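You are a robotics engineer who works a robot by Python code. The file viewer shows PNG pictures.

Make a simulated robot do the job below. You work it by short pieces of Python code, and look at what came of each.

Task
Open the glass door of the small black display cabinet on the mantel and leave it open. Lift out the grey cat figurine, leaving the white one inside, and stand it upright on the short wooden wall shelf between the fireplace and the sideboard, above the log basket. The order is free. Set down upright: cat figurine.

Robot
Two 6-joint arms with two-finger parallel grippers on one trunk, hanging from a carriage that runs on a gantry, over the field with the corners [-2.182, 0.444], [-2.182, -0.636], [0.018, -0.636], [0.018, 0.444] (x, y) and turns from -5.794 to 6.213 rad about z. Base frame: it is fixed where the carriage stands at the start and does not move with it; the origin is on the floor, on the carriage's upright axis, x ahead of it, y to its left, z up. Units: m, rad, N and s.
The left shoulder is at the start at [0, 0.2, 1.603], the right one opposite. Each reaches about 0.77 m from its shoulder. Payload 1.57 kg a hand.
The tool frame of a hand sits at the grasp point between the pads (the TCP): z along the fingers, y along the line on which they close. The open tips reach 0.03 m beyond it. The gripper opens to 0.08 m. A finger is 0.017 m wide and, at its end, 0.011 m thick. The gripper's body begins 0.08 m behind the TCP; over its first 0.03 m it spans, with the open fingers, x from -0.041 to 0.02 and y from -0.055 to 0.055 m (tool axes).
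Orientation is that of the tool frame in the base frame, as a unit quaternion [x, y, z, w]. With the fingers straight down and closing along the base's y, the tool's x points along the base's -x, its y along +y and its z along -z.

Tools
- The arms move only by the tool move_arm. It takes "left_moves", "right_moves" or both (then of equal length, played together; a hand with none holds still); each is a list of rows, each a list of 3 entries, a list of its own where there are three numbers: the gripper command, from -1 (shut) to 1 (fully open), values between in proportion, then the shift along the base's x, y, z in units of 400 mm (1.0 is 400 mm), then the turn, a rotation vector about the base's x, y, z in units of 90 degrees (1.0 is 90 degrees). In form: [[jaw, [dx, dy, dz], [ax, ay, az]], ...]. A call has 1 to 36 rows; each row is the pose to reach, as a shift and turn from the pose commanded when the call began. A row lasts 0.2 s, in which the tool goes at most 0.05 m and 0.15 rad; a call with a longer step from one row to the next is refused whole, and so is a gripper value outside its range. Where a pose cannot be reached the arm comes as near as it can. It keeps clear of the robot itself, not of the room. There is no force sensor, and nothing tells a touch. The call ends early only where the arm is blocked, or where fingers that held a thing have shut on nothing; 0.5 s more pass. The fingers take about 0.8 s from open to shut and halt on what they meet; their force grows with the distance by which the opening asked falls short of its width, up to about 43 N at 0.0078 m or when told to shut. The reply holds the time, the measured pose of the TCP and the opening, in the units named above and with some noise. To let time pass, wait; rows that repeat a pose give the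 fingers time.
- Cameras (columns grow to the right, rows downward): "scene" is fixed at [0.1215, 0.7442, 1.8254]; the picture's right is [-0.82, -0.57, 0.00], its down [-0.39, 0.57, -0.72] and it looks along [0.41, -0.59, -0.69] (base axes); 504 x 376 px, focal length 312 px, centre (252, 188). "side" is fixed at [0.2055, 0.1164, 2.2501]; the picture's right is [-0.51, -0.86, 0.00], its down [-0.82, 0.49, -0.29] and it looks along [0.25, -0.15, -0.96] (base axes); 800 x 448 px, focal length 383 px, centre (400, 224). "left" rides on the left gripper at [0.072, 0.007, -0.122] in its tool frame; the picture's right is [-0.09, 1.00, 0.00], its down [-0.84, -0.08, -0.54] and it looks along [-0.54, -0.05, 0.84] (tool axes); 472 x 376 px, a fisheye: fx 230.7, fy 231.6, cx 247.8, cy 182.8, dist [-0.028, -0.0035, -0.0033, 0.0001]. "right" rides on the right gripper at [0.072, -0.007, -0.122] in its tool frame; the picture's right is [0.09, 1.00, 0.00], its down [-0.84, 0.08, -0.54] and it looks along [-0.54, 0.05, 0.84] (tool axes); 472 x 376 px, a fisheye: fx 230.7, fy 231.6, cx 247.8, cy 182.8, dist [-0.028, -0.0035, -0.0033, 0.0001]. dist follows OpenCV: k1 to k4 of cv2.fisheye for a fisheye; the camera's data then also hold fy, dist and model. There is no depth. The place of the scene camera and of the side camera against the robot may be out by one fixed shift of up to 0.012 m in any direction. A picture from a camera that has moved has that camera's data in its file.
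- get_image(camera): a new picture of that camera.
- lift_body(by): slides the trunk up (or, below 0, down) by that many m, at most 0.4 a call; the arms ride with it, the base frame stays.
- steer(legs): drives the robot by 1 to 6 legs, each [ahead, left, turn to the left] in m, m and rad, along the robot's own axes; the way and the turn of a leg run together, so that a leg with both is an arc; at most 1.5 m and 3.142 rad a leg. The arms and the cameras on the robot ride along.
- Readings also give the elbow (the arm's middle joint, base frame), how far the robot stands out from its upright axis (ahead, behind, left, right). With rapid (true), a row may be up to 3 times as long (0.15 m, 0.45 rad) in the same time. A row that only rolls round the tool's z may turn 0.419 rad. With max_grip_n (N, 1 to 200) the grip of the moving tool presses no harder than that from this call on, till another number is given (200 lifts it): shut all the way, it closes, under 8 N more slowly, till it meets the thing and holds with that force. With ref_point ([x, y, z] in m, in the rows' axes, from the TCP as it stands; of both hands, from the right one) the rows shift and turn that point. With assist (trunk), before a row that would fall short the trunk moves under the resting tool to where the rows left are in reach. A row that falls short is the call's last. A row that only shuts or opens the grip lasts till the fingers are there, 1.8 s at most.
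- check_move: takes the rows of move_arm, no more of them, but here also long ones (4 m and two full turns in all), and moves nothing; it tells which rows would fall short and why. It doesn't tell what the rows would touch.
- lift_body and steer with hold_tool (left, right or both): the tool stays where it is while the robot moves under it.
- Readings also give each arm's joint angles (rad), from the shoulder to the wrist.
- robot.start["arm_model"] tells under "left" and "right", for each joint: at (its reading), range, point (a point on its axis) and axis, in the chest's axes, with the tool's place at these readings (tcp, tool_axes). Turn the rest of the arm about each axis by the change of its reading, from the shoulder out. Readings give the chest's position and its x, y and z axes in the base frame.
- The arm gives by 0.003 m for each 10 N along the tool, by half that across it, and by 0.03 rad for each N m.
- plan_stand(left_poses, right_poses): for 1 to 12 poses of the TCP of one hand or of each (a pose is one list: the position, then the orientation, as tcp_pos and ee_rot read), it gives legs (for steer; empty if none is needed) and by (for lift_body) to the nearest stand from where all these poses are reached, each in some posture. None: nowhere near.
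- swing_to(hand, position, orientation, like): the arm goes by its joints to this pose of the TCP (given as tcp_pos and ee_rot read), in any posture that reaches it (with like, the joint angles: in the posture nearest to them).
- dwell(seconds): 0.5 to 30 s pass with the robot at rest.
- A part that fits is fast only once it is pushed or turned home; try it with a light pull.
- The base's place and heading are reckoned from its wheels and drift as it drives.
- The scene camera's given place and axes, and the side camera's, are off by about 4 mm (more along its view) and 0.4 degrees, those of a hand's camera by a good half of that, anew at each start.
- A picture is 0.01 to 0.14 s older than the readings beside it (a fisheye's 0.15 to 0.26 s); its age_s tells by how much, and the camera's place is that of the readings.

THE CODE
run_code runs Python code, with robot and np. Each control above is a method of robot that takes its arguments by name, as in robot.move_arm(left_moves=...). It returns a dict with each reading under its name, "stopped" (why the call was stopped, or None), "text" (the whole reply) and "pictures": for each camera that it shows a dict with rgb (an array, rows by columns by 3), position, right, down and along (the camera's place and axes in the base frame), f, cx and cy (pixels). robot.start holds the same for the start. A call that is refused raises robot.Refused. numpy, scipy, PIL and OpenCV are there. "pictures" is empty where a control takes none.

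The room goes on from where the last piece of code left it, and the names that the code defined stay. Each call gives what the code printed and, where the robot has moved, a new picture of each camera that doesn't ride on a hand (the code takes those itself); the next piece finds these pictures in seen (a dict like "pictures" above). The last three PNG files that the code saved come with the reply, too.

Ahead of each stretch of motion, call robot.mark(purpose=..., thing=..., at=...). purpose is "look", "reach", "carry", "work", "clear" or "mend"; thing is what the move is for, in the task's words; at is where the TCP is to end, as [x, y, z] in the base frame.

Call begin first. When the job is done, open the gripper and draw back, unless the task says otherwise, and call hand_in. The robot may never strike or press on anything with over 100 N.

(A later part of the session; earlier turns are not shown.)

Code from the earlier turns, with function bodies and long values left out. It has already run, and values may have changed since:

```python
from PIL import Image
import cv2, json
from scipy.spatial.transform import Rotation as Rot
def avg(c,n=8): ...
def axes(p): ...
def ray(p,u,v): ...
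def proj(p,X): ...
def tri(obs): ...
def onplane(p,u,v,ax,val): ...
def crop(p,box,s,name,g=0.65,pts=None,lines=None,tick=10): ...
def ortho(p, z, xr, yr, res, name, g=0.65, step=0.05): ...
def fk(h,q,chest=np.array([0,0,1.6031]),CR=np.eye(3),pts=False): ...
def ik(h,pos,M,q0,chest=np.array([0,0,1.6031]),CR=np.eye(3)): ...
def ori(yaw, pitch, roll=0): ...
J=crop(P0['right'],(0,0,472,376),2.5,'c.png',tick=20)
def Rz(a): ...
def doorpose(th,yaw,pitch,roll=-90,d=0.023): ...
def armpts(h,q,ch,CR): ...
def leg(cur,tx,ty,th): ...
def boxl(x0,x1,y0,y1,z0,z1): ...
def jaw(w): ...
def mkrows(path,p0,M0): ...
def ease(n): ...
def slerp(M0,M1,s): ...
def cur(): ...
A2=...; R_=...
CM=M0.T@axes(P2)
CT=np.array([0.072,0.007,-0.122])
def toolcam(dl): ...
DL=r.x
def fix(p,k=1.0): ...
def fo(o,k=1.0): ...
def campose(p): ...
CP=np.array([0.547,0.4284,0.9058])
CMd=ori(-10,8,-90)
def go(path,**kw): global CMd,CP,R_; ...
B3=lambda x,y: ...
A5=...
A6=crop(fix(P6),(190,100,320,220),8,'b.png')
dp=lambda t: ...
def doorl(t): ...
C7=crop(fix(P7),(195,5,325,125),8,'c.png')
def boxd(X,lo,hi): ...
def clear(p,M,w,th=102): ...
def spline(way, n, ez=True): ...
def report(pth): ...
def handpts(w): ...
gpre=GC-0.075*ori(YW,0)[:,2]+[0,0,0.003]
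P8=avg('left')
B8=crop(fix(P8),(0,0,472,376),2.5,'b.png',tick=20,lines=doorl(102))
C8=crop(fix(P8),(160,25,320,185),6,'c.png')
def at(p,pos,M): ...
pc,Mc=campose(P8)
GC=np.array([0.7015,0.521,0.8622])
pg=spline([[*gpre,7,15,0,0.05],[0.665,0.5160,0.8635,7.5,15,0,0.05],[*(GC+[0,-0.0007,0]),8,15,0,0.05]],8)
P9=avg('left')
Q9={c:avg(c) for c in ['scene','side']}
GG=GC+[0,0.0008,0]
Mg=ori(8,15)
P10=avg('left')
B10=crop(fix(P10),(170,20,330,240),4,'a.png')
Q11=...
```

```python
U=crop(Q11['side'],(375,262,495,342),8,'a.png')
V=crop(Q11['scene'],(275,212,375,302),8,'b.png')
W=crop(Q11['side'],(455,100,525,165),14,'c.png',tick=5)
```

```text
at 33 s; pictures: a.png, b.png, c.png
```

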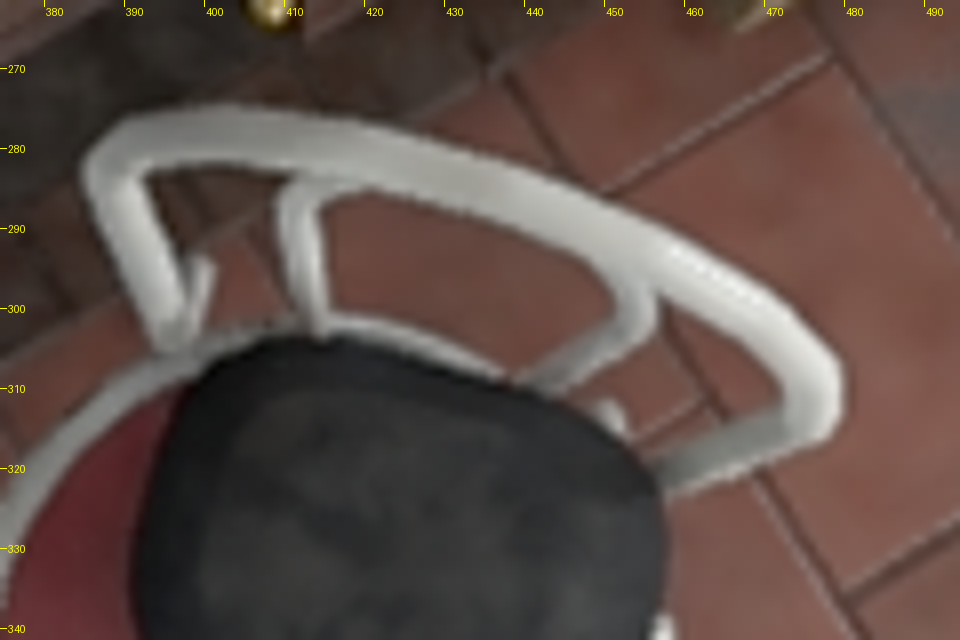

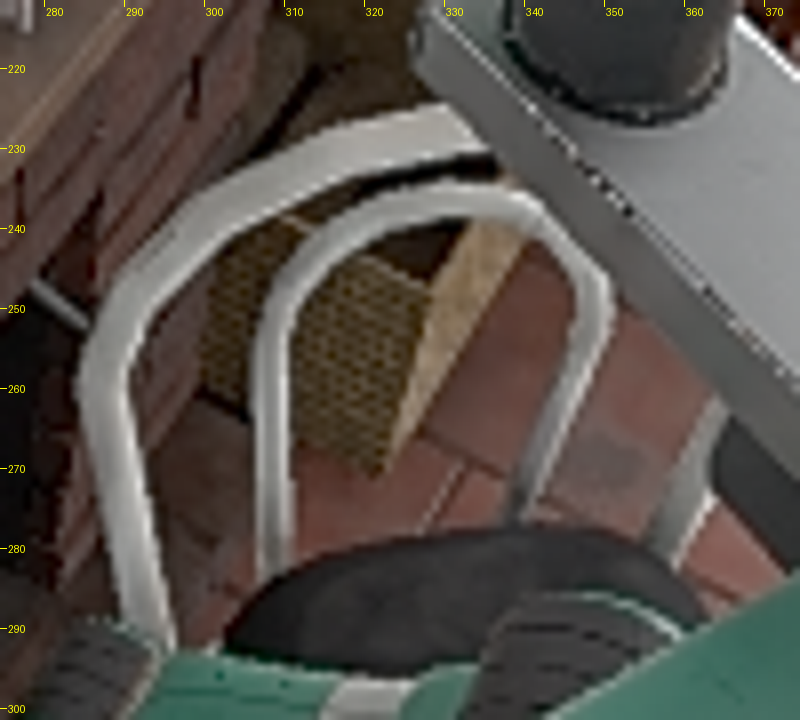

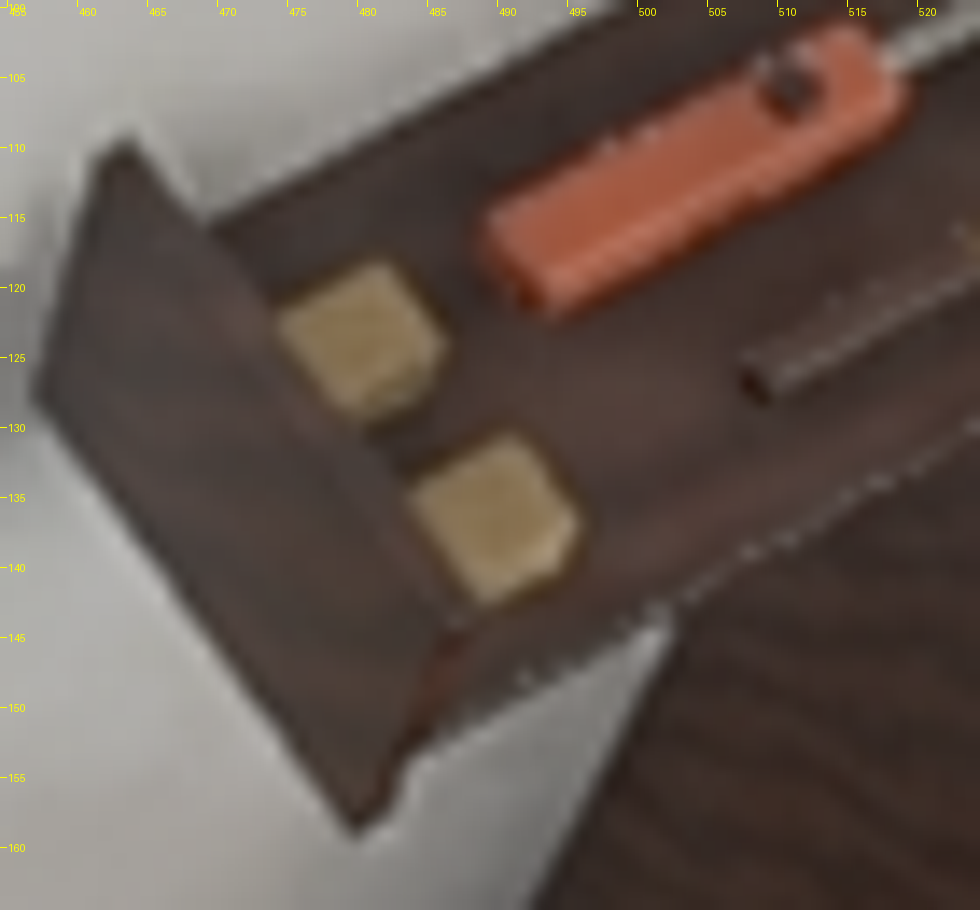

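```python
cu=[(110,175),(150,140),(240,132),(400,158),(560,215),(700,285),(800,360),(812,410)]
cu=np.concatenate([np.linspace(a,b,20) for a,b in zip(cu[:-1],cu[1:])])
for a in [(200,222),(330,158),(450,130)]:
    print(min((tri([V(*a),U(*b)]) for b in cu),key=lambda t:np.abs(t[1]).sum()))
for a in [(560,335),(470,262),(400,170),(350,80)]:
    print(min((tri([J(*a),U(*b)]) for b in cu),key=lambda t:np.abs(t[1]).sum()))
for n,o,z in [('cube top',(518,432),1.008),('cube top',(583,522),1.008),('cube bot',(482,608),.988),('cube2 top',(448,345),1.008),('lighter corner',(548,322),.99),('snuffer end',(752,388),.994),('edge',(750,560),.988)]:
    print(n,onplane(*W(*o),2,z))
CR=np.array(R_['chest axes']).T
for by,cz in [(-0.58,1.45),(-0.62,1.46)]:
    q=np.array(R_['left_joint angles'])
    for g,y in [([0.60,-0.575,1.11],6),([0.657,-0.577,1.062],6),([0.657,-0.577,1.062],-10),([0.56,-0.585,1.09],6)]:
        M=ori(y,15); q,e=ik('left',np.array(g)-0.0225*M[:,2],M,q,np.array([0.007,by,cz]),CR); print(by,cz,q.round(2),round(e,4))
```

```text
(array([ 0.4026, -0.0029,  0.795 ]), [[-0.0, -0.0], [0.0, 0.0]])
(array([ 0.359 , -0.0538,  0.8252]), [[0.1, 0.0], [-0.1, -0.1]])
(array([ 0.314 , -0.0935,  0.8387]), [[0.1, 0.0], [-0.1, -0.1]])
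(array([ 0.3733, -0.0346,  0.8303]), [[-0.3, 0.0], [-0.1, 0.1]])
(array([ 0.3281, -0.0778,  0.8563]), [[-0.3, -0.2], [-0.1, -0.0]])
(array([ 0.2829, -0.1187,  0.8422]), [[-0.0, -0.6], [-0.1, -0.2]])
(array([ 0.2325, -0.1516,  0.8356]), [[0.0, -0.0], [-0.0, -0.0]])
cube top [ 0.6695 -0.5511  1.008 ]
cube top [ 0.6391 -0.5504  1.008 ]
cube bot [ 0.6388 -0.5237  0.988 ]
cube2 top [ 0.7003 -0.5501  1.008 ]
lighter corner [ 0.6995 -0.5867  0.99  ]
snuffer end [ 0.6538 -0.6195  0.994 ]
edge [ 0.6142 -0.5925  0.988 ]
-0.58 1.45 [-0.17  0.2   0.    1.57 -1.03 -0.87  1.05] 0.0
-0.58 1.45 [-0.08  0.4   0.    1.07 -1.28 -0.67  1.4 ] 0.0
-0.58 1.45 [ 0.08  0.28  0.    1.25 -0.75 -0.31  0.78] 0.0
-0.58 1.45 [-0.27  0.12  0.    1.6  -1.12 -0.94  1.18] 0.0
-0.62 1.46 [-0.06  0.12  0.    1.63 -0.97 -0.78  1.  ] 0.0
-0.62 1.46 [ 0.01  0.32  0.    1.14 -1.25 -0.58  1.35] 0.0
-0.62 1.46 [ 0.19  0.24  0.    1.27 -0.47 -0.23  0.49] 0.0
-0.62 1.46 [-0.17  0.03  0.    1.66 -1.09 -0.83  1.14] 0.0
at 33 s; pictures: none, as the robot has not moved
```

```python
R_=robot.lift_body(by=0.31); print(R_['stopped'],R_['left_tcp_pos'],R_['right_tcp_pos'],R_['left_opening'])
if R_['stopped'] is None and R_['right_tcp_pos'][2]>0.915:
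    lg=leg(R_['robot x, y, heading'],0.003,-0.622,R_['robot x, y, heading'][2]); print(lg)
    R_=robot.steer(legs=[lg]); print(R_['text'])
P12=avg('left'); B12=crop(fix(P12),(0,0,472,376),2.5,'a.png',tick=20,lines=boxl(.612,.772,-.91,-.492,.972,.988))
Q12={c:avg(c) for c in ['scene','side']}
T12=crop(Q12['side'],(455,80,575,190),8,'b.png')
S12=crop(Q12['scene'],(275,55,385,150),9,'c.png')
```

```text
None [0.5639, 0.498, 1.207] [0.3031, 0.2753, 0.926] 0.0411
[0.4852436001785726, -0.9397110718118293, 0.0]
time_s: 43.6
left_tcp_pos: [0.5616, -0.5519, 1.2072]
left_ee_rot: [-0.039, 0.793, 0.03, 0.607]
left_opening: 0.0411
left_joint angles: [-0.019, 0.052, 0.0, 1.812, -0.843, -0.808, 0.833]
left_elbow: [0.1377, -0.4598, 1.2304]
right_tcp_pos: [0.3, -0.774, 0.9278]
right_ee_rot: [0.235, 0.972, 0.001, 0.0]
right_opening: 0.08
right_joint angles: [-0.525, 0.674, 0.0, 0.284, 0.0, -0.956, 0.525]
right_elbow: [0.1278, -0.7836, 1.3148]
trunk travel left (down, up): [-0.53, 0.106]
robot x, y, heading: [0.0025, -0.6212, -0.471]
stands out: [0.509, 0.094, 0.355, 0.286]
chest position: [0.0042, -0.6158, 1.5294]
chest axes: [[0.8896, -0.4568, -0.0003], [0.4568, 0.8896, -0.0002], [0.0003, 0.0, 1.0]]
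at 44 s; pictures: scene, side, a.png, b.png, c.png
```

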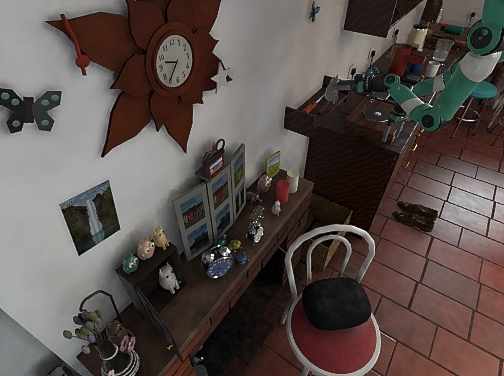

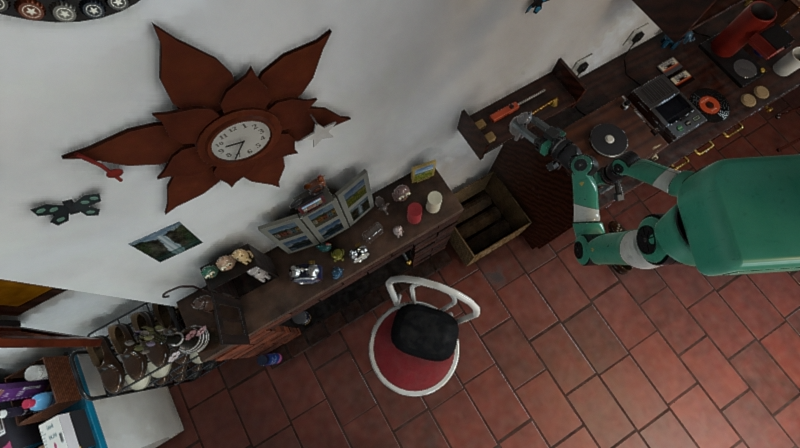

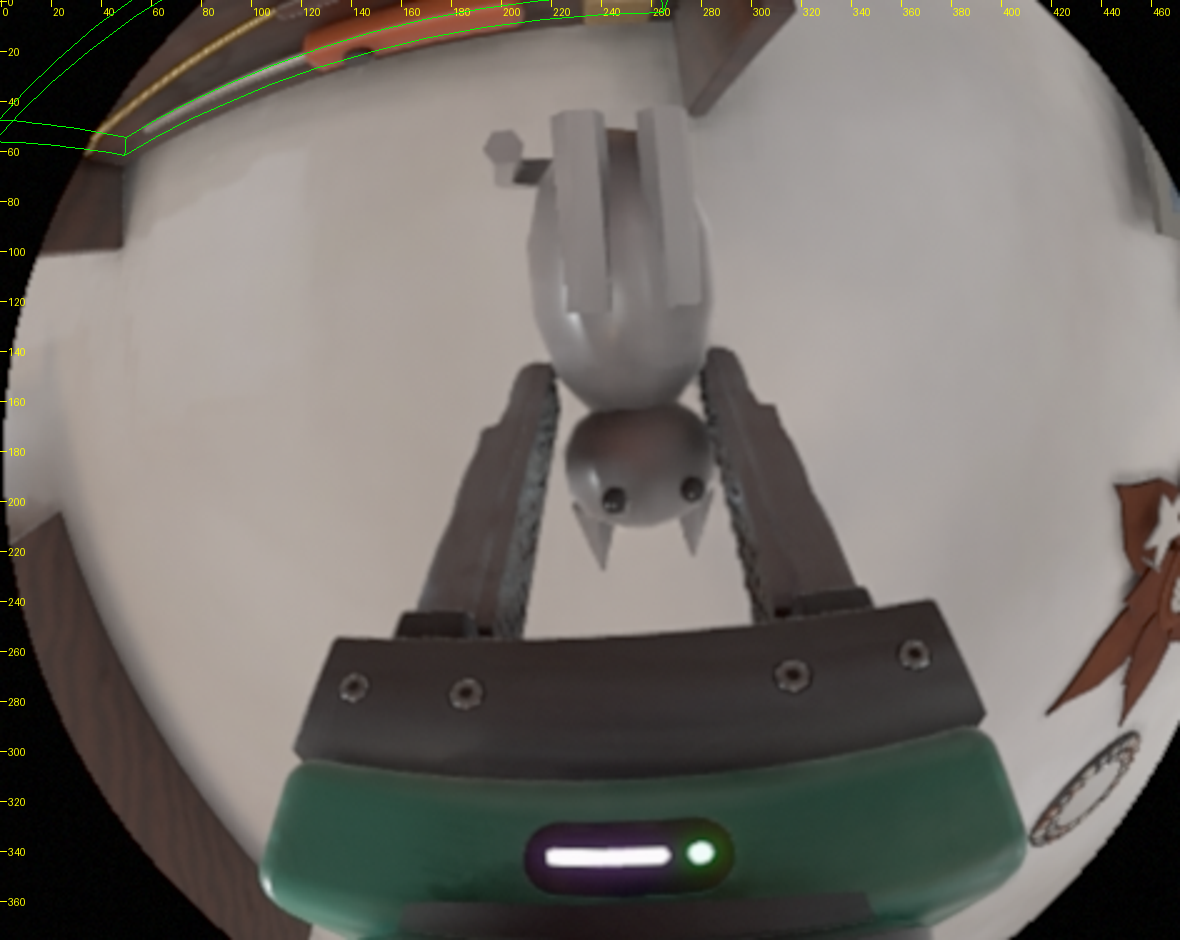

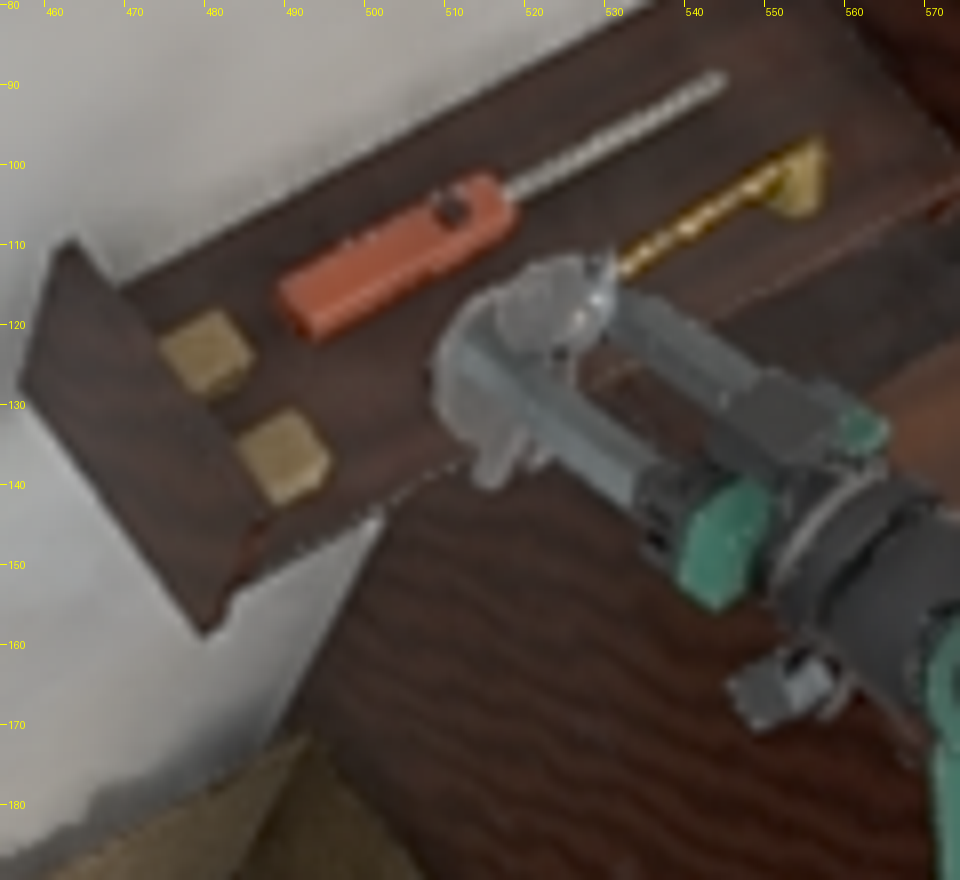

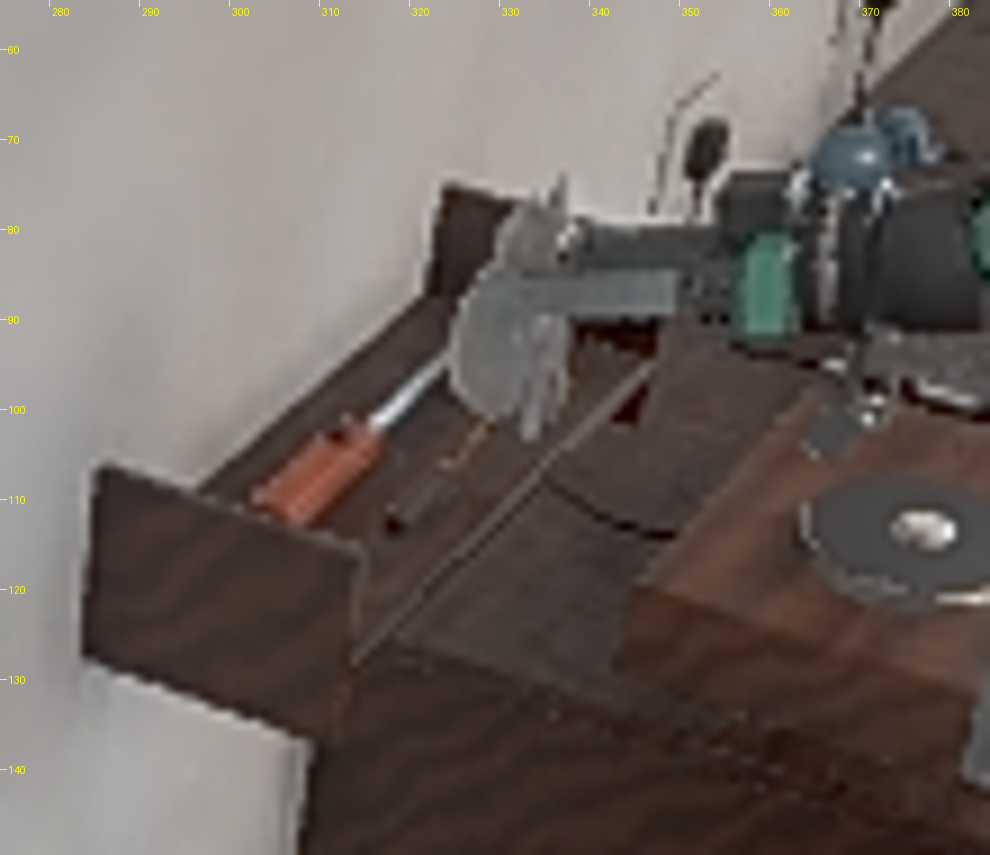

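```python
R12=R_
R_=robot.lift_body(by=-0.075); print(R_['text'])
P13=avg('left'); B13=crop(fix(P13),(0,0,472,376),2.5,'a.png',tick=20,lines=boxl(.612,.772,-.91,-.492,.972,.988))
C13=crop(fix(P13),(100,0,340,130),5,'b.png',g=0.55)
C12=crop(fix(P12),(100,0,340,130),5,'c.png',g=0.55)
```

```text
time_s: 45.8
left_tcp_pos: [0.5607, -0.5523, 1.1316]
left_ee_rot: [-0.038, 0.793, 0.031, 0.607]
left_opening: 0.0411
left_joint angles: [-0.021, 0.052, 0.0, 1.812, -0.845, -0.81, 0.833]
left_elbow: [0.1389, -0.4616, 1.153]
right_tcp_pos: [0.2998, -0.7744, 0.8529]
right_ee_rot: [0.235, 0.972, 0.001, 0.0]
right_opening: 0.08
right_joint angles: [-0.525, 0.67, 0.0, 0.29, 0.0, -0.962, 0.525]
right_elbow: [0.1277, -0.7833, 1.2375]
trunk travel left (down, up): [-0.455, 0.181]
robot x, y, heading: [0.0025, -0.6212, -0.471]
stands out: [0.509, 0.094, 0.355, 0.286]
chest position: [0.0025, -0.6163, 1.455]
chest axes: [[0.8896, -0.4568, -0.0003], [0.4568, 0.8896, -0.0002], [0.0003, 0.0, 1.0]]
at 46 s; pictures: scene, side, a.png, b.png, c.png
```

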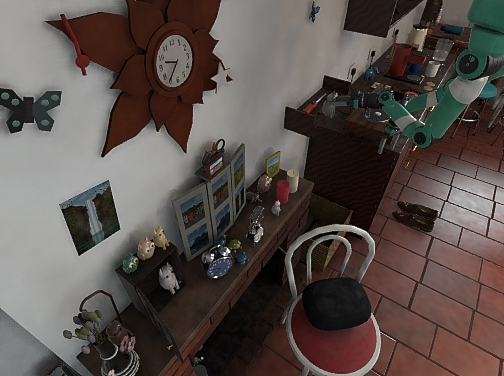

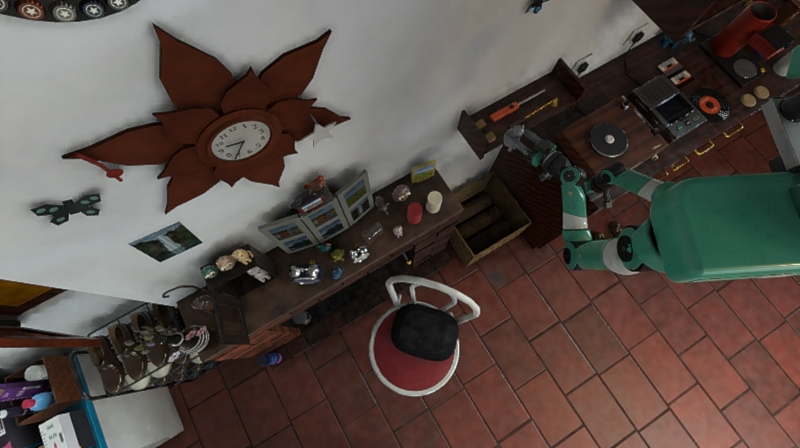

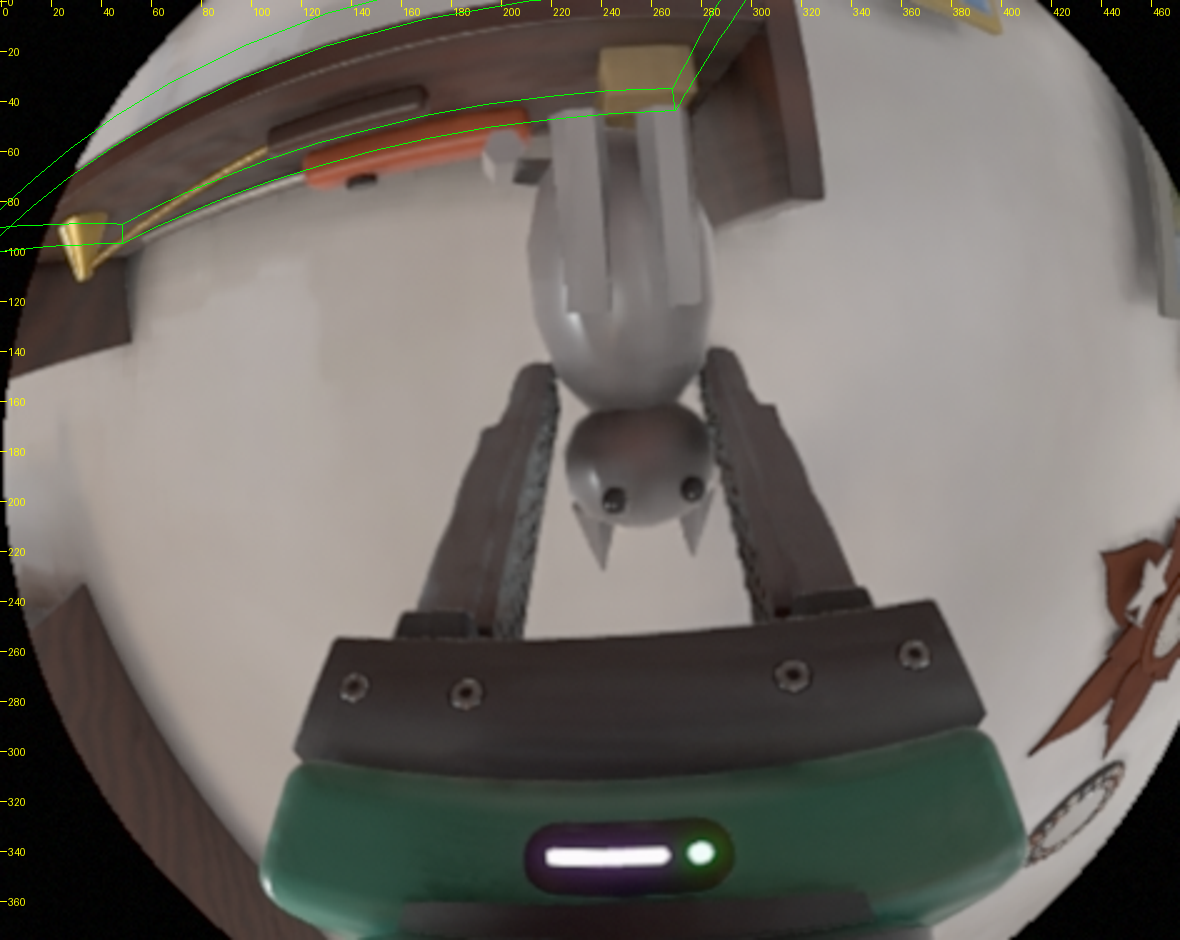

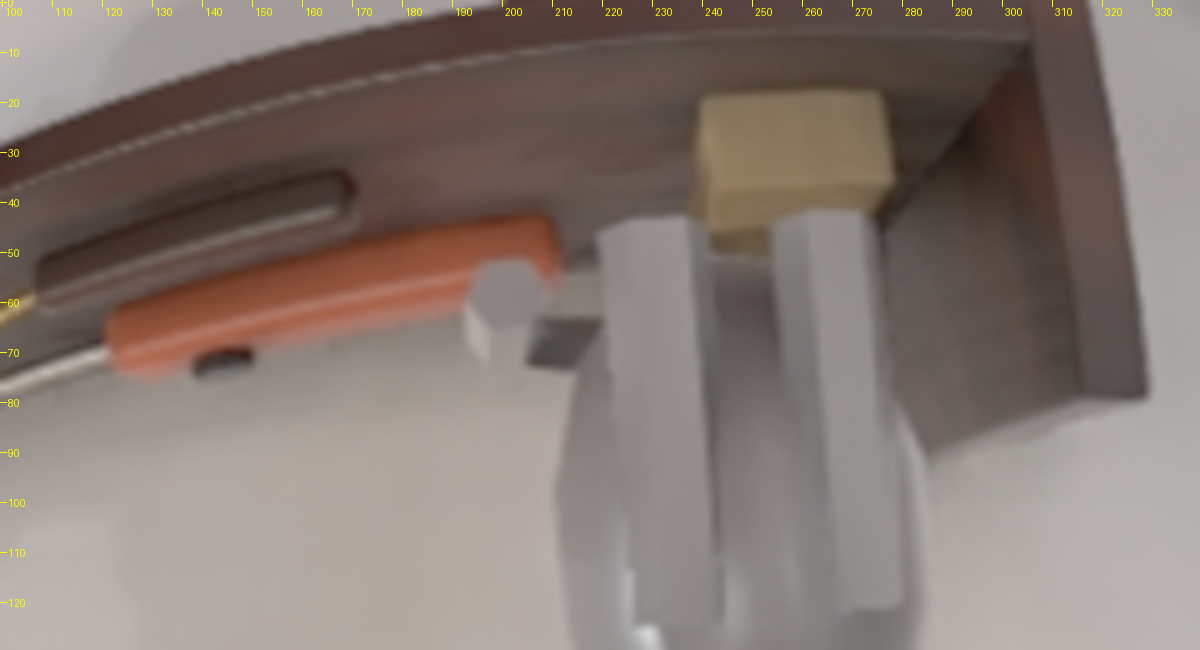

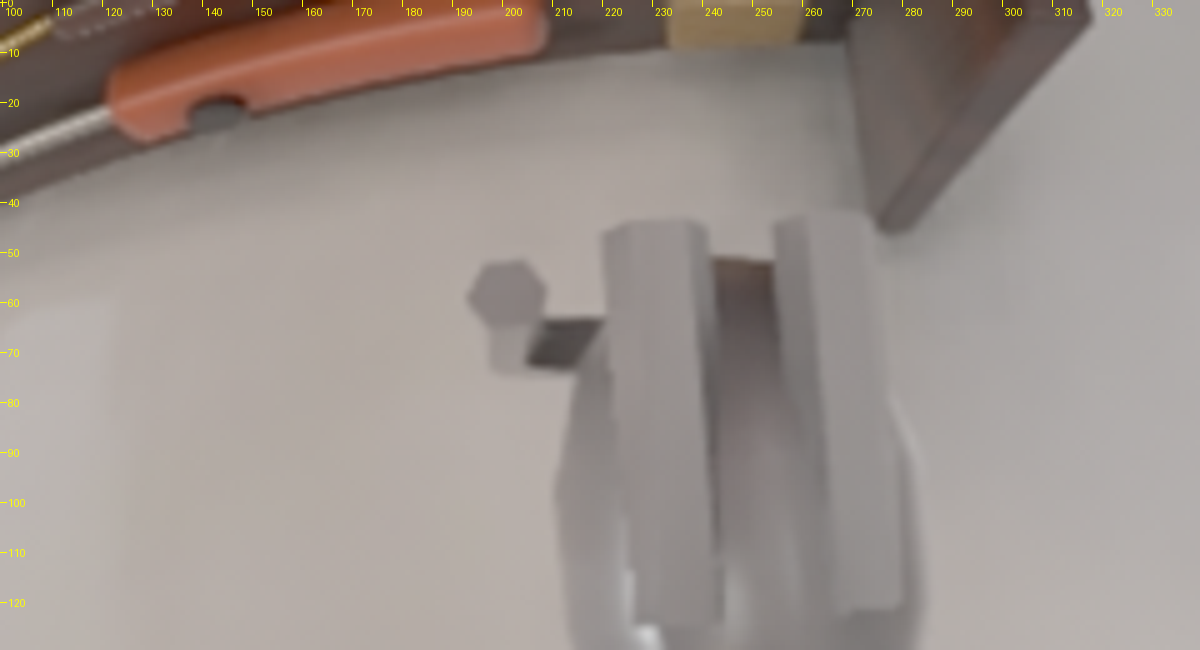

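```python
for p in (P12,P13):
    pc,Mc=campose(p); print(pc.round(4),Rot.from_matrix(Mc@CMd.T).as_rotvec().round(4))
CP=np.array([0.5612,-0.552,1.1322])
p13=at(P13,CP,CMd); p12=at(P12,CP+[0,0,0.075],CMd)
c13=lambda x,y:(p13,*C13(x,y)[1:]); c12=lambda x,y:(p12,*C12(x,y)[1:])
b13=lambda x,y:(p13,*B13(x,y)[1:]); b12=lambda x,y:(p12,*B12(x,y)[1:])
print('lighter neck',tri([c13(107,353),c12(108,112)]))
print('button',tri([c13(223,368),c12(218,120)]))
print('snuff mid',tri([c13(34,303),c12(48,20)]))
print('side front top outer',tri([c13(1150,399),c12(1094,18)]))
print('far top back',tri([b13(132,342),b12(124,249)]))
print('lighter tip',tri([b13(141,241),b12(143,131)]))
for z in (0.995,1.0,1.005):
  print(z)
  for n,o,dz in [('edge',(500,47),0),('edge',(200,125),0),('edge',(1028,40),0),('cube fr bot',(700,95),0),('cube fl bot',(882,89),0),('snuffer end',(355,200),.006),('lighter corner',(552,214),0),('lighter front',(400,228),0)]:
    print('  ',n,onplane(*c13(*o),2,z+dz))
```

```text
[ 0.5608 -0.5524  1.2045] [ 0.0003  0.0036 -0.0074]
[ 0.5612 -0.5527  1.1304] [ 0.0046  0.0036 -0.0065]
lighter neck (array([ 0.7075, -0.6976,  1.0145]), [[-0.0, 0.0], [0.0, -0.0]])
button (array([ 0.7135, -0.6659,  1.0258]), [[0.1, -0.0], [-0.1, 0.0]])
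snuff mid (array([ 0.6434, -0.6848,  1.0161]), [[-0.2, 0.0], [0.1, -0.0]])
side front top outer (array([ 0.6074, -0.4753,  1.0707]), [[-0.0, 0.0], [0.0, -0.0]])
far top back (array([ 0.7762, -0.9087,  1.0719]), [[0.1, -0.0], [-0.1, 0.0]])
lighter tip (array([ 0.7064, -0.8222,  1.0166]), [[0.0, -0.0], [-0.0, 0.0]])
0.995
   edge [ 0.619  -0.5793  0.995 ]
   edge [ 0.625  -0.6377  0.995 ]
   edge [ 0.6219 -0.4831  0.995 ]
   cube fr bot [ 0.6527 -0.5426  0.995 ]
   cube fl bot [ 0.6516 -0.5053  0.995 ]
   snuffer end [ 0.6746 -0.6188  1.001 ]
   lighter corner [ 0.7279 -0.578   0.995 ]
   lighter front [ 0.7197 -0.6173  0.995 ]
1.0
   edge [ 0.6093 -0.5785  1.    ]
   edge [ 0.615  -0.6339  1.    ]
   edge [ 0.6121 -0.487   1.    ]
   cube fr bot [ 0.6413 -0.5436  1.    ]
   cube fl bot [ 0.6402 -0.5082  1.    ]
   snuffer end [ 0.6614 -0.6158  1.006 ]
   lighter corner [ 0.7128 -0.5772  1.    ]
   lighter front [ 0.705  -0.6145  1.    ]
1.005
   edge [ 0.5996 -0.5776  1.005 ]
   edge [ 0.605  -0.6301  1.005 ]
   edge [ 0.6022 -0.491   1.005 ]
   cube fr bot [ 0.63   -0.5445  1.005 ]
   cube fl bot [ 0.6289 -0.511   1.005 ]
   snuffer end [ 0.6481 -0.6127  1.011 ]
   lighter corner [ 0.6976 -0.5764  1.005 ]
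   lighter front [ 0.6902 -0.6118  1.005 ]
at 46 s; pictures: none, as the robot has not moved
```

```python
p10=at(P10,GG-0.0225*Mg[:,2],Mg); p8=at(P8,gpre-0.0225*ori(7,15)[:,2],ori(7,15))
PAW,res=tri([(p10,*B10(250,93)[1:]),(p8,*C8(492,231)[1:])]); print('paw',PAW,res,'floor',onplane(p10,*B10(330,40)[1:],0,0.66))
g0=CP+0.0225*CMd[:,2]
GP=np.array([0.657,-0.573,1.0755])
robot.mark(purpose="carry",thing="grey cat figurine",at=(GP-0.0225*ori(6,15)[:,2]).round(3).tolist())
pp=spline([[*g0,6,15,0,0],[0.625,-0.567,1.118,6,15,0,0],[0.652,-0.5728,1.103,6,15,0,0],[*(GP+[0,0,0.009]),6,15,0,0]],9)
print(robot.check_move(left_moves=mkrows(pp,CP,CMd))['text'])
go(pp)
P14=avg('left'); p14=at(P14,CP,CMd)
C14=crop(p14,(100,0,380,140),4.5,'b.png',g=0.55)
Q14={c:avg(c) for c in ['scene','side']}
T14=crop(Q14['side'],(460,90,540,165),12,'a.png')
pc,Mc=campose(P14); print(pc-CP,Rot.from_matrix(Mc@CMd.T).as_rotvec().round(4))
```

```text
paw [0.6751 0.5143 0.7893] [[-0.0, 0.0], [0.0, -0.0]] floor [0.66   0.524  0.7869]
rows 9 max step 0.0148 0
every row is in reach
rows 9 max step 0.0148 0
stopped None | pos [ 0.6339 -0.5759  1.0911] err [-0.0015 -0.0006  0.0008] [ 0.003  0.004 -0.004] open 0.0411 q [0.017, 0.312, 0.0, 1.281, -1.065, -0.625, 1.133] chest [0.0025, -0.6163, 1.455]
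[ 0.00038662 -0.00122618 -0.00179027] [ 0.0049  0.0078 -0.0023]
at 48 s; pictures: scene, side, b.png, a.png
```

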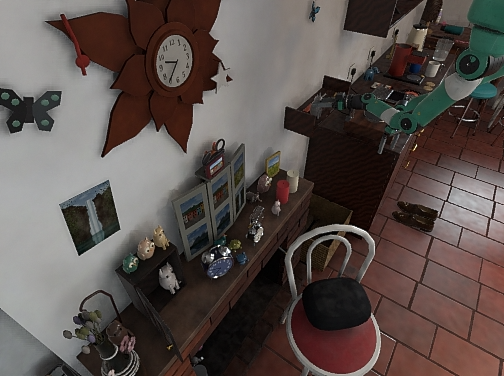

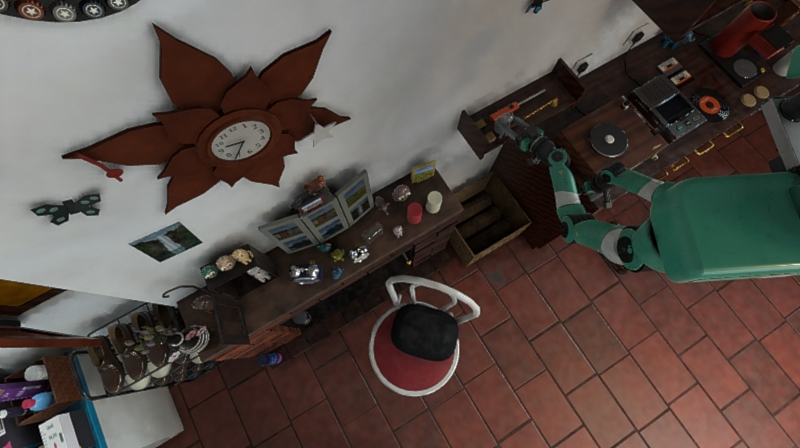

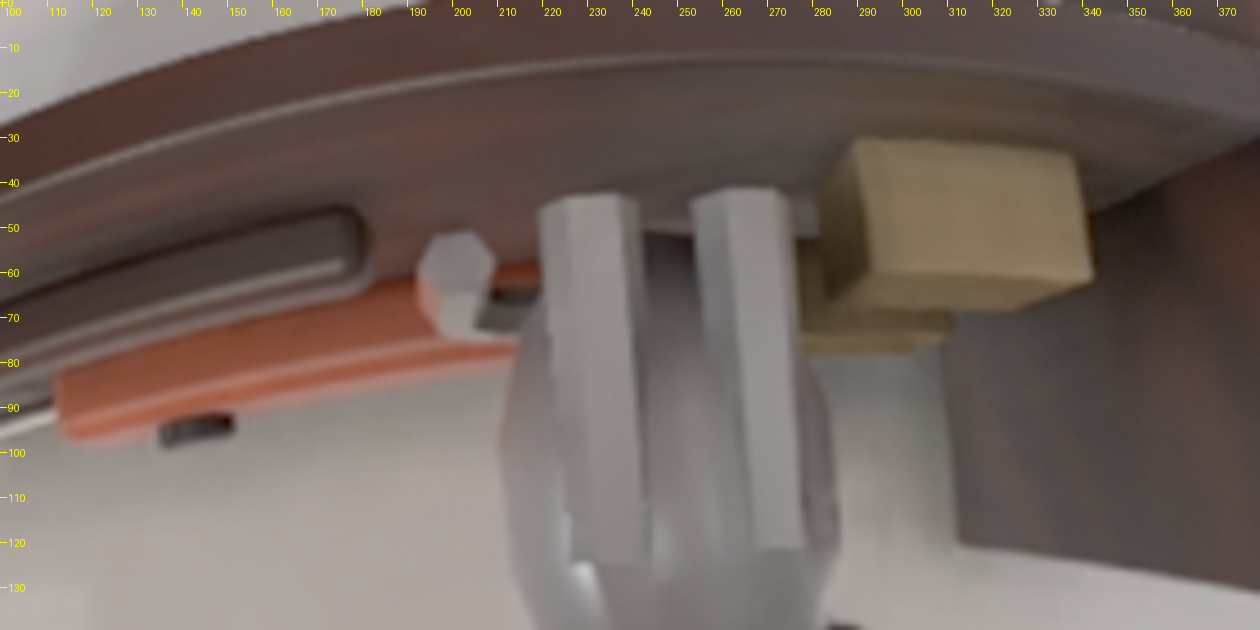

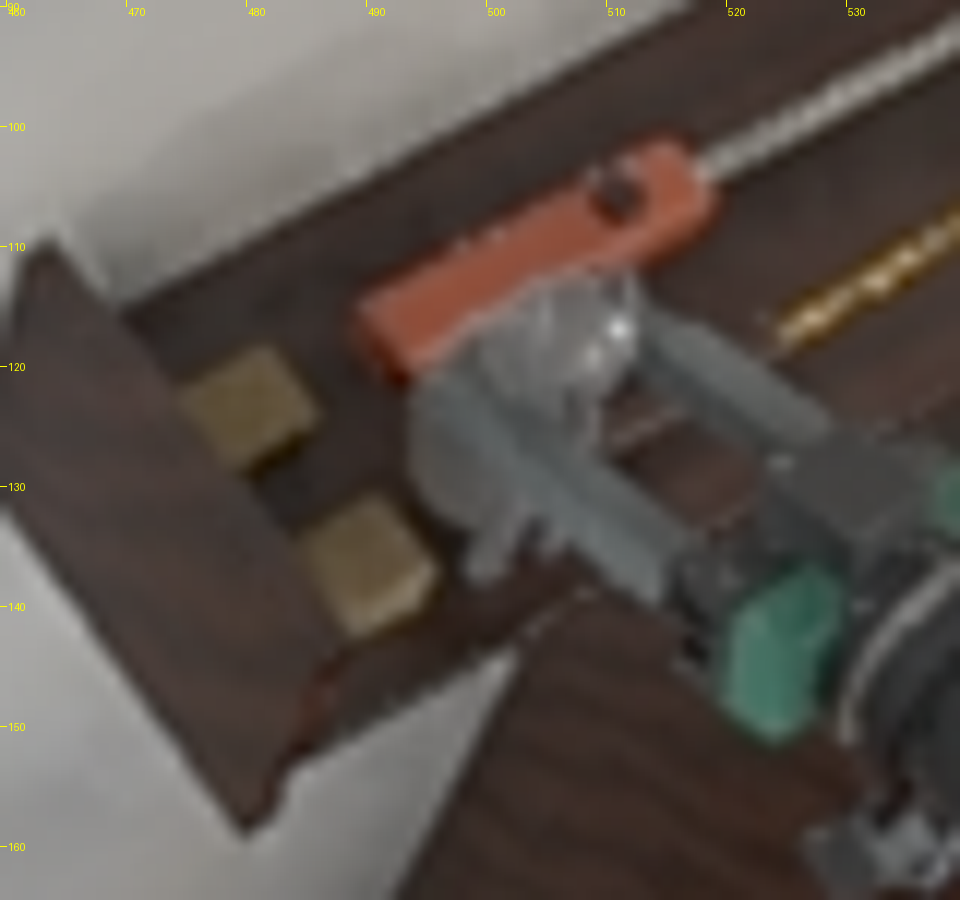

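```python
print('cube fr bot',tri([c13(700,95),C14(855,139)]))
print('cube fl bot',tri([c13(882,89),C14(1075,152)]))
print('cube fl top',tri([c13(895,183),C14(1094,279)]))
print('cube fr top',tri([c13(705,192),C14(870,272)]))
print('snuffer end',tri([c13(355,200),C14(368,248)]))
print('lighter neck',tri([c13(107,353),c12(108,112),C14(56,414)]))
print('button',tri([c13(223,365),c12(218,118),C14(197,430)]))
for x in (0.606,0.609,0.612): print(x,onplane(*C14(650,57),0,x),onplane(*c13(500,47),0,x))
pawt=Mg.T@(PAW-(GG-0.0225*Mg[:,2])); print('paw now',CP+CMd@pawt)
print('base bottom: then',onplane(p10,*C14(665,232)[1:],0,0.69),onplane(p10,*C14(665,232)[1:],0,0.70),'now',onplane(*C14(665,232),0,0.6455))
```

```text
cube fr bot (array([ 0.6334, -0.5442,  1.0033]), [[0.0, -0.1], [-0.1, 0.2]])
cube fl bot (array([ 0.6359, -0.5092,  1.0017]), [[0.0, -0.2], [-0.1, 0.3]])
cube fl top (array([ 0.6368, -0.5087,  1.0223]), [[0.2, -0.4], [-0.3, 0.6]])
cube fr top (array([ 0.6334, -0.5447,  1.0239]), [[0.3, -0.7], [-0.5, 1.1]])
snuffer end (array([ 0.6572, -0.6144,  1.0074]), [[0.4, -0.3], [-0.6, 0.4]])
lighter neck (array([ 0.7113, -0.6992,  1.0127]), [[0.0, -0.5], [0.1, 0.1], [-0.2, 0.5]])
button (array([ 0.7175, -0.6671,  1.0234]), [[0.2, -0.5], [0.1, 0.1], [-0.4, 0.5]])
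0.606 [ 0.606  -0.5736  1.0026] [ 0.606  -0.5782  1.0017]
0.609 [ 0.609  -0.5733  1.0012] [ 0.609  -0.5784  1.0001]
0.612 [ 0.612  -0.573   0.9998] [ 0.612  -0.5787  0.9986]
paw now [ 0.63035434 -0.57957408  1.0116    ]
base bottom: then [0.69   0.5246 0.7912] [0.7    0.526  0.7884] now [ 0.6455 -0.5698  1.0135]
at 48 s; pictures: none, as the robot has not moved
```

```python
pt=CP+[0.002,0,-0.0098]
go([(CP+(pt-CP)*s,CMd,-1) for s in (0.4,0.72,0.9,1.0)])
P15=avg('left'); p15=at(P15,CP,CMd)
C15=crop(p15,(100,0,380,140),4.5,'b.png',g=0.55)
crop(p15,(170,20,330,240),4,'a.png')
def shift(a,b,box):
    f=lambda p:np.ascontiguousarray(p['rgbf'][box[1]:box[3],box[0]:box[2]].mean(2).astype(np.float32))
    w=np.eye(2,3,dtype=np.float32); cc,w=cv2.findTransformECC(f(a),f(b),w,cv2.MOTION_TRANSLATION); return w[:,2].round(2),round(cc,3)
print('cat head shift',shift(P14,P15,(232,185,283,212)),'legs',shift(P14,P15,(220,90,282,135)))
```

```text
rows 4 max step 0.004 0
stopped None | pos [ 0.6352 -0.5755  1.0811] err [-0.0022 -0.0002  0.0006] [ 0.003  0.005 -0.004] open 0.0411 q [0.023, 0.326, 0.0, 1.222, -1.121, -0.599, 1.201] chest [0.0025, -0.6163, 1.455]
cat head shift (array([ 0.  , -0.04], dtype=float32), 0.999) legs (array([0.05, 0.21], dtype=float32), 0.983)
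at 49 s; pictures: scene, side, b.png, a.png
```

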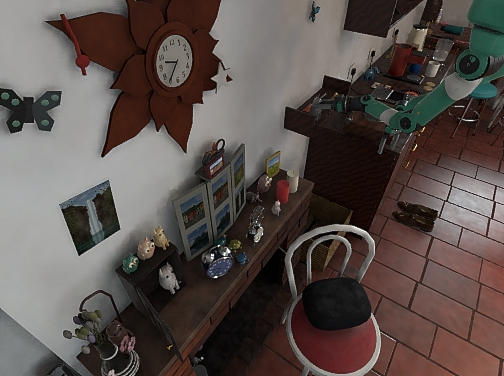

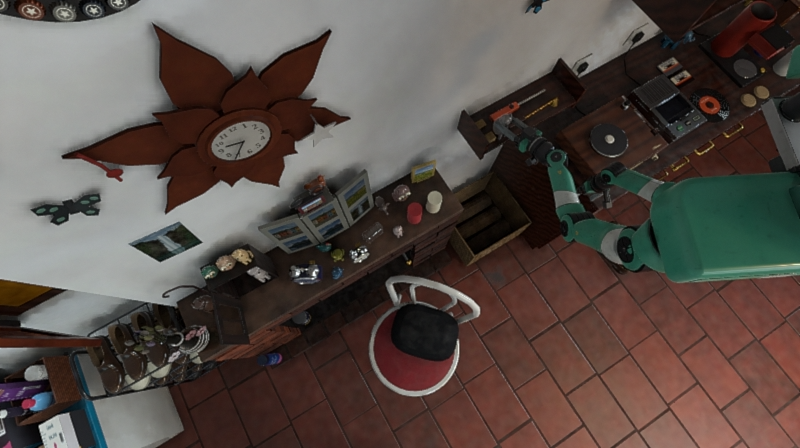

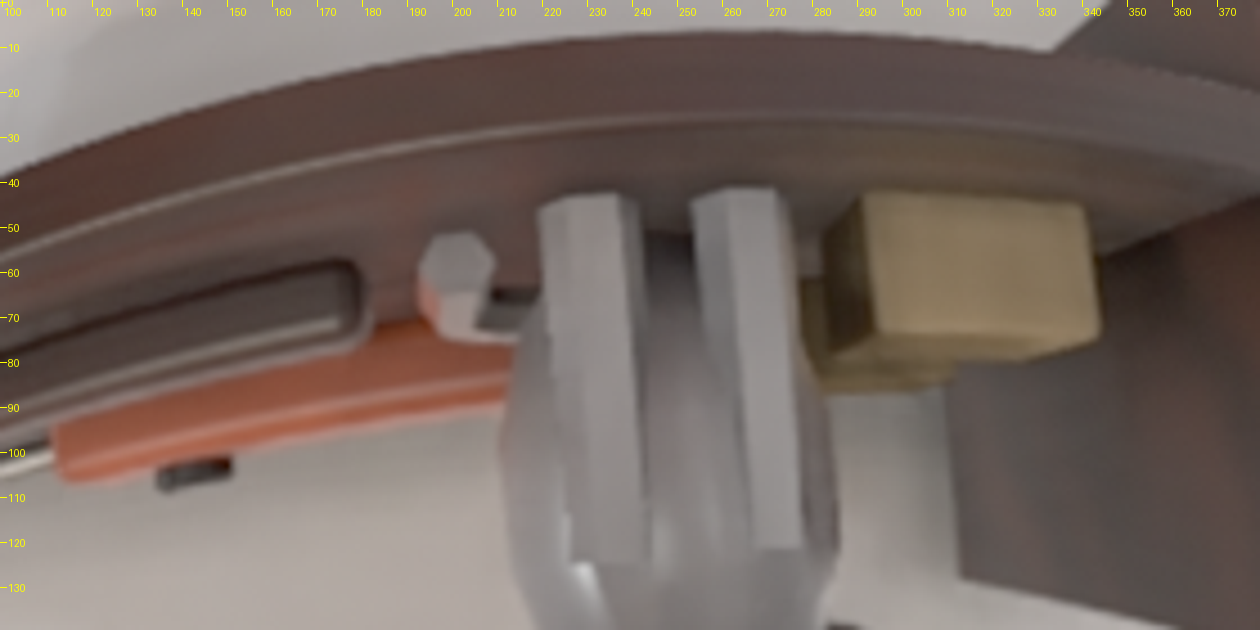

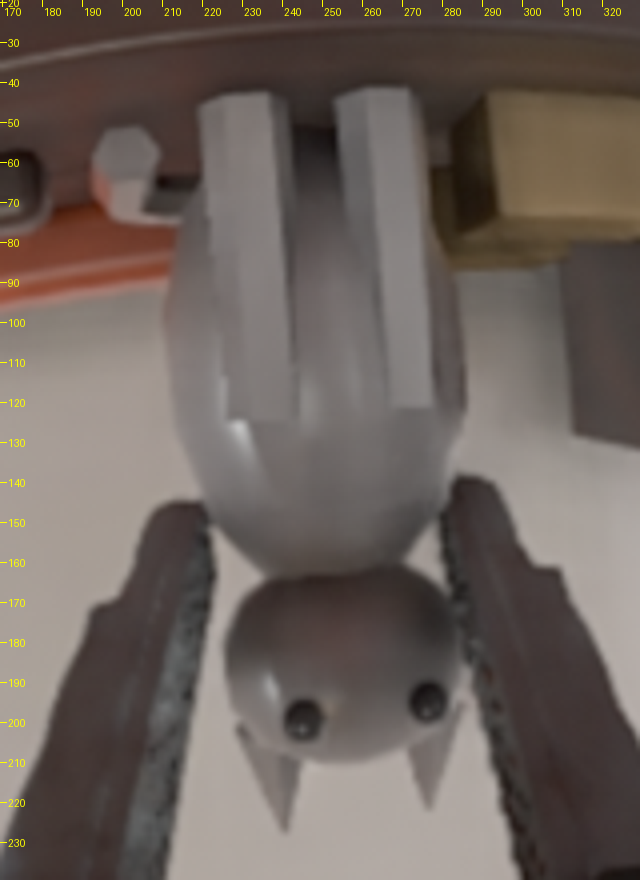

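```python
g0=CP+0.0225*CMd[:,2]; bk=ori(6,0)[:,2]
pr=spline([[*g0,6,15,0,0.066],[*(g0-0.05*bk+[0,0,0.006]),5,15,0,0.08],[*(g0-0.15*bk+[0,0.006,0.025]),0,15,0,0.08]],9)
robot.mark(purpose="clear",thing="grey cat figurine",at=pr[-1][0].round(3).tolist())
go([(CP,CMd,jaw(0.048)),(CP,CMd,jaw(0.066))])
P16=avg('left'); crop(P16,(170,20,330,240),4,'a.png')
sh,cc=shift(P15,P16,(232,185,283,212)); print(sh,cc)
if np.abs(sh).max()<6 and cc>0.9:
    go(pr)
    P17=avg('left'); crop(P17,(0,0,472,376),2.5,'b.png',tick=20)
    Image.open('b.png').rotate(180).save('b.png')
    Q17={c:avg(c) for c in ['scene','side']}
    crop(Q17['side'],(445,45,605,175),6,'c.png')
```

```text
rows 2 max step 0 0
stopped None | pos [ 0.6372 -0.5764  1.0802] err [-0.0002 -0.0011 -0.0003] [ 0.     0.005 -0.003] open 0.0656 q [0.023, 0.326, 0.0, 1.218, -1.121, -0.599, 1.204] chest [0.0027, -0.6163, 1.455]
[-0.04 -0.54] 0.986
rows 9 max step 0.0222 0.019
stopped None | pos [ 0.488  -0.5828  1.1054] err [-0.0001 -0.0001 -0.0001] [ 0.004  0.005 -0.002] open 0.0794 q [-0.208, -0.143, 0.0, 1.915, -0.981, -0.817, 1.0] chest [0.0028, -0.6163, 1.455]
at 53 s; pictures: scene, side, a.png, b.png, c.png
```

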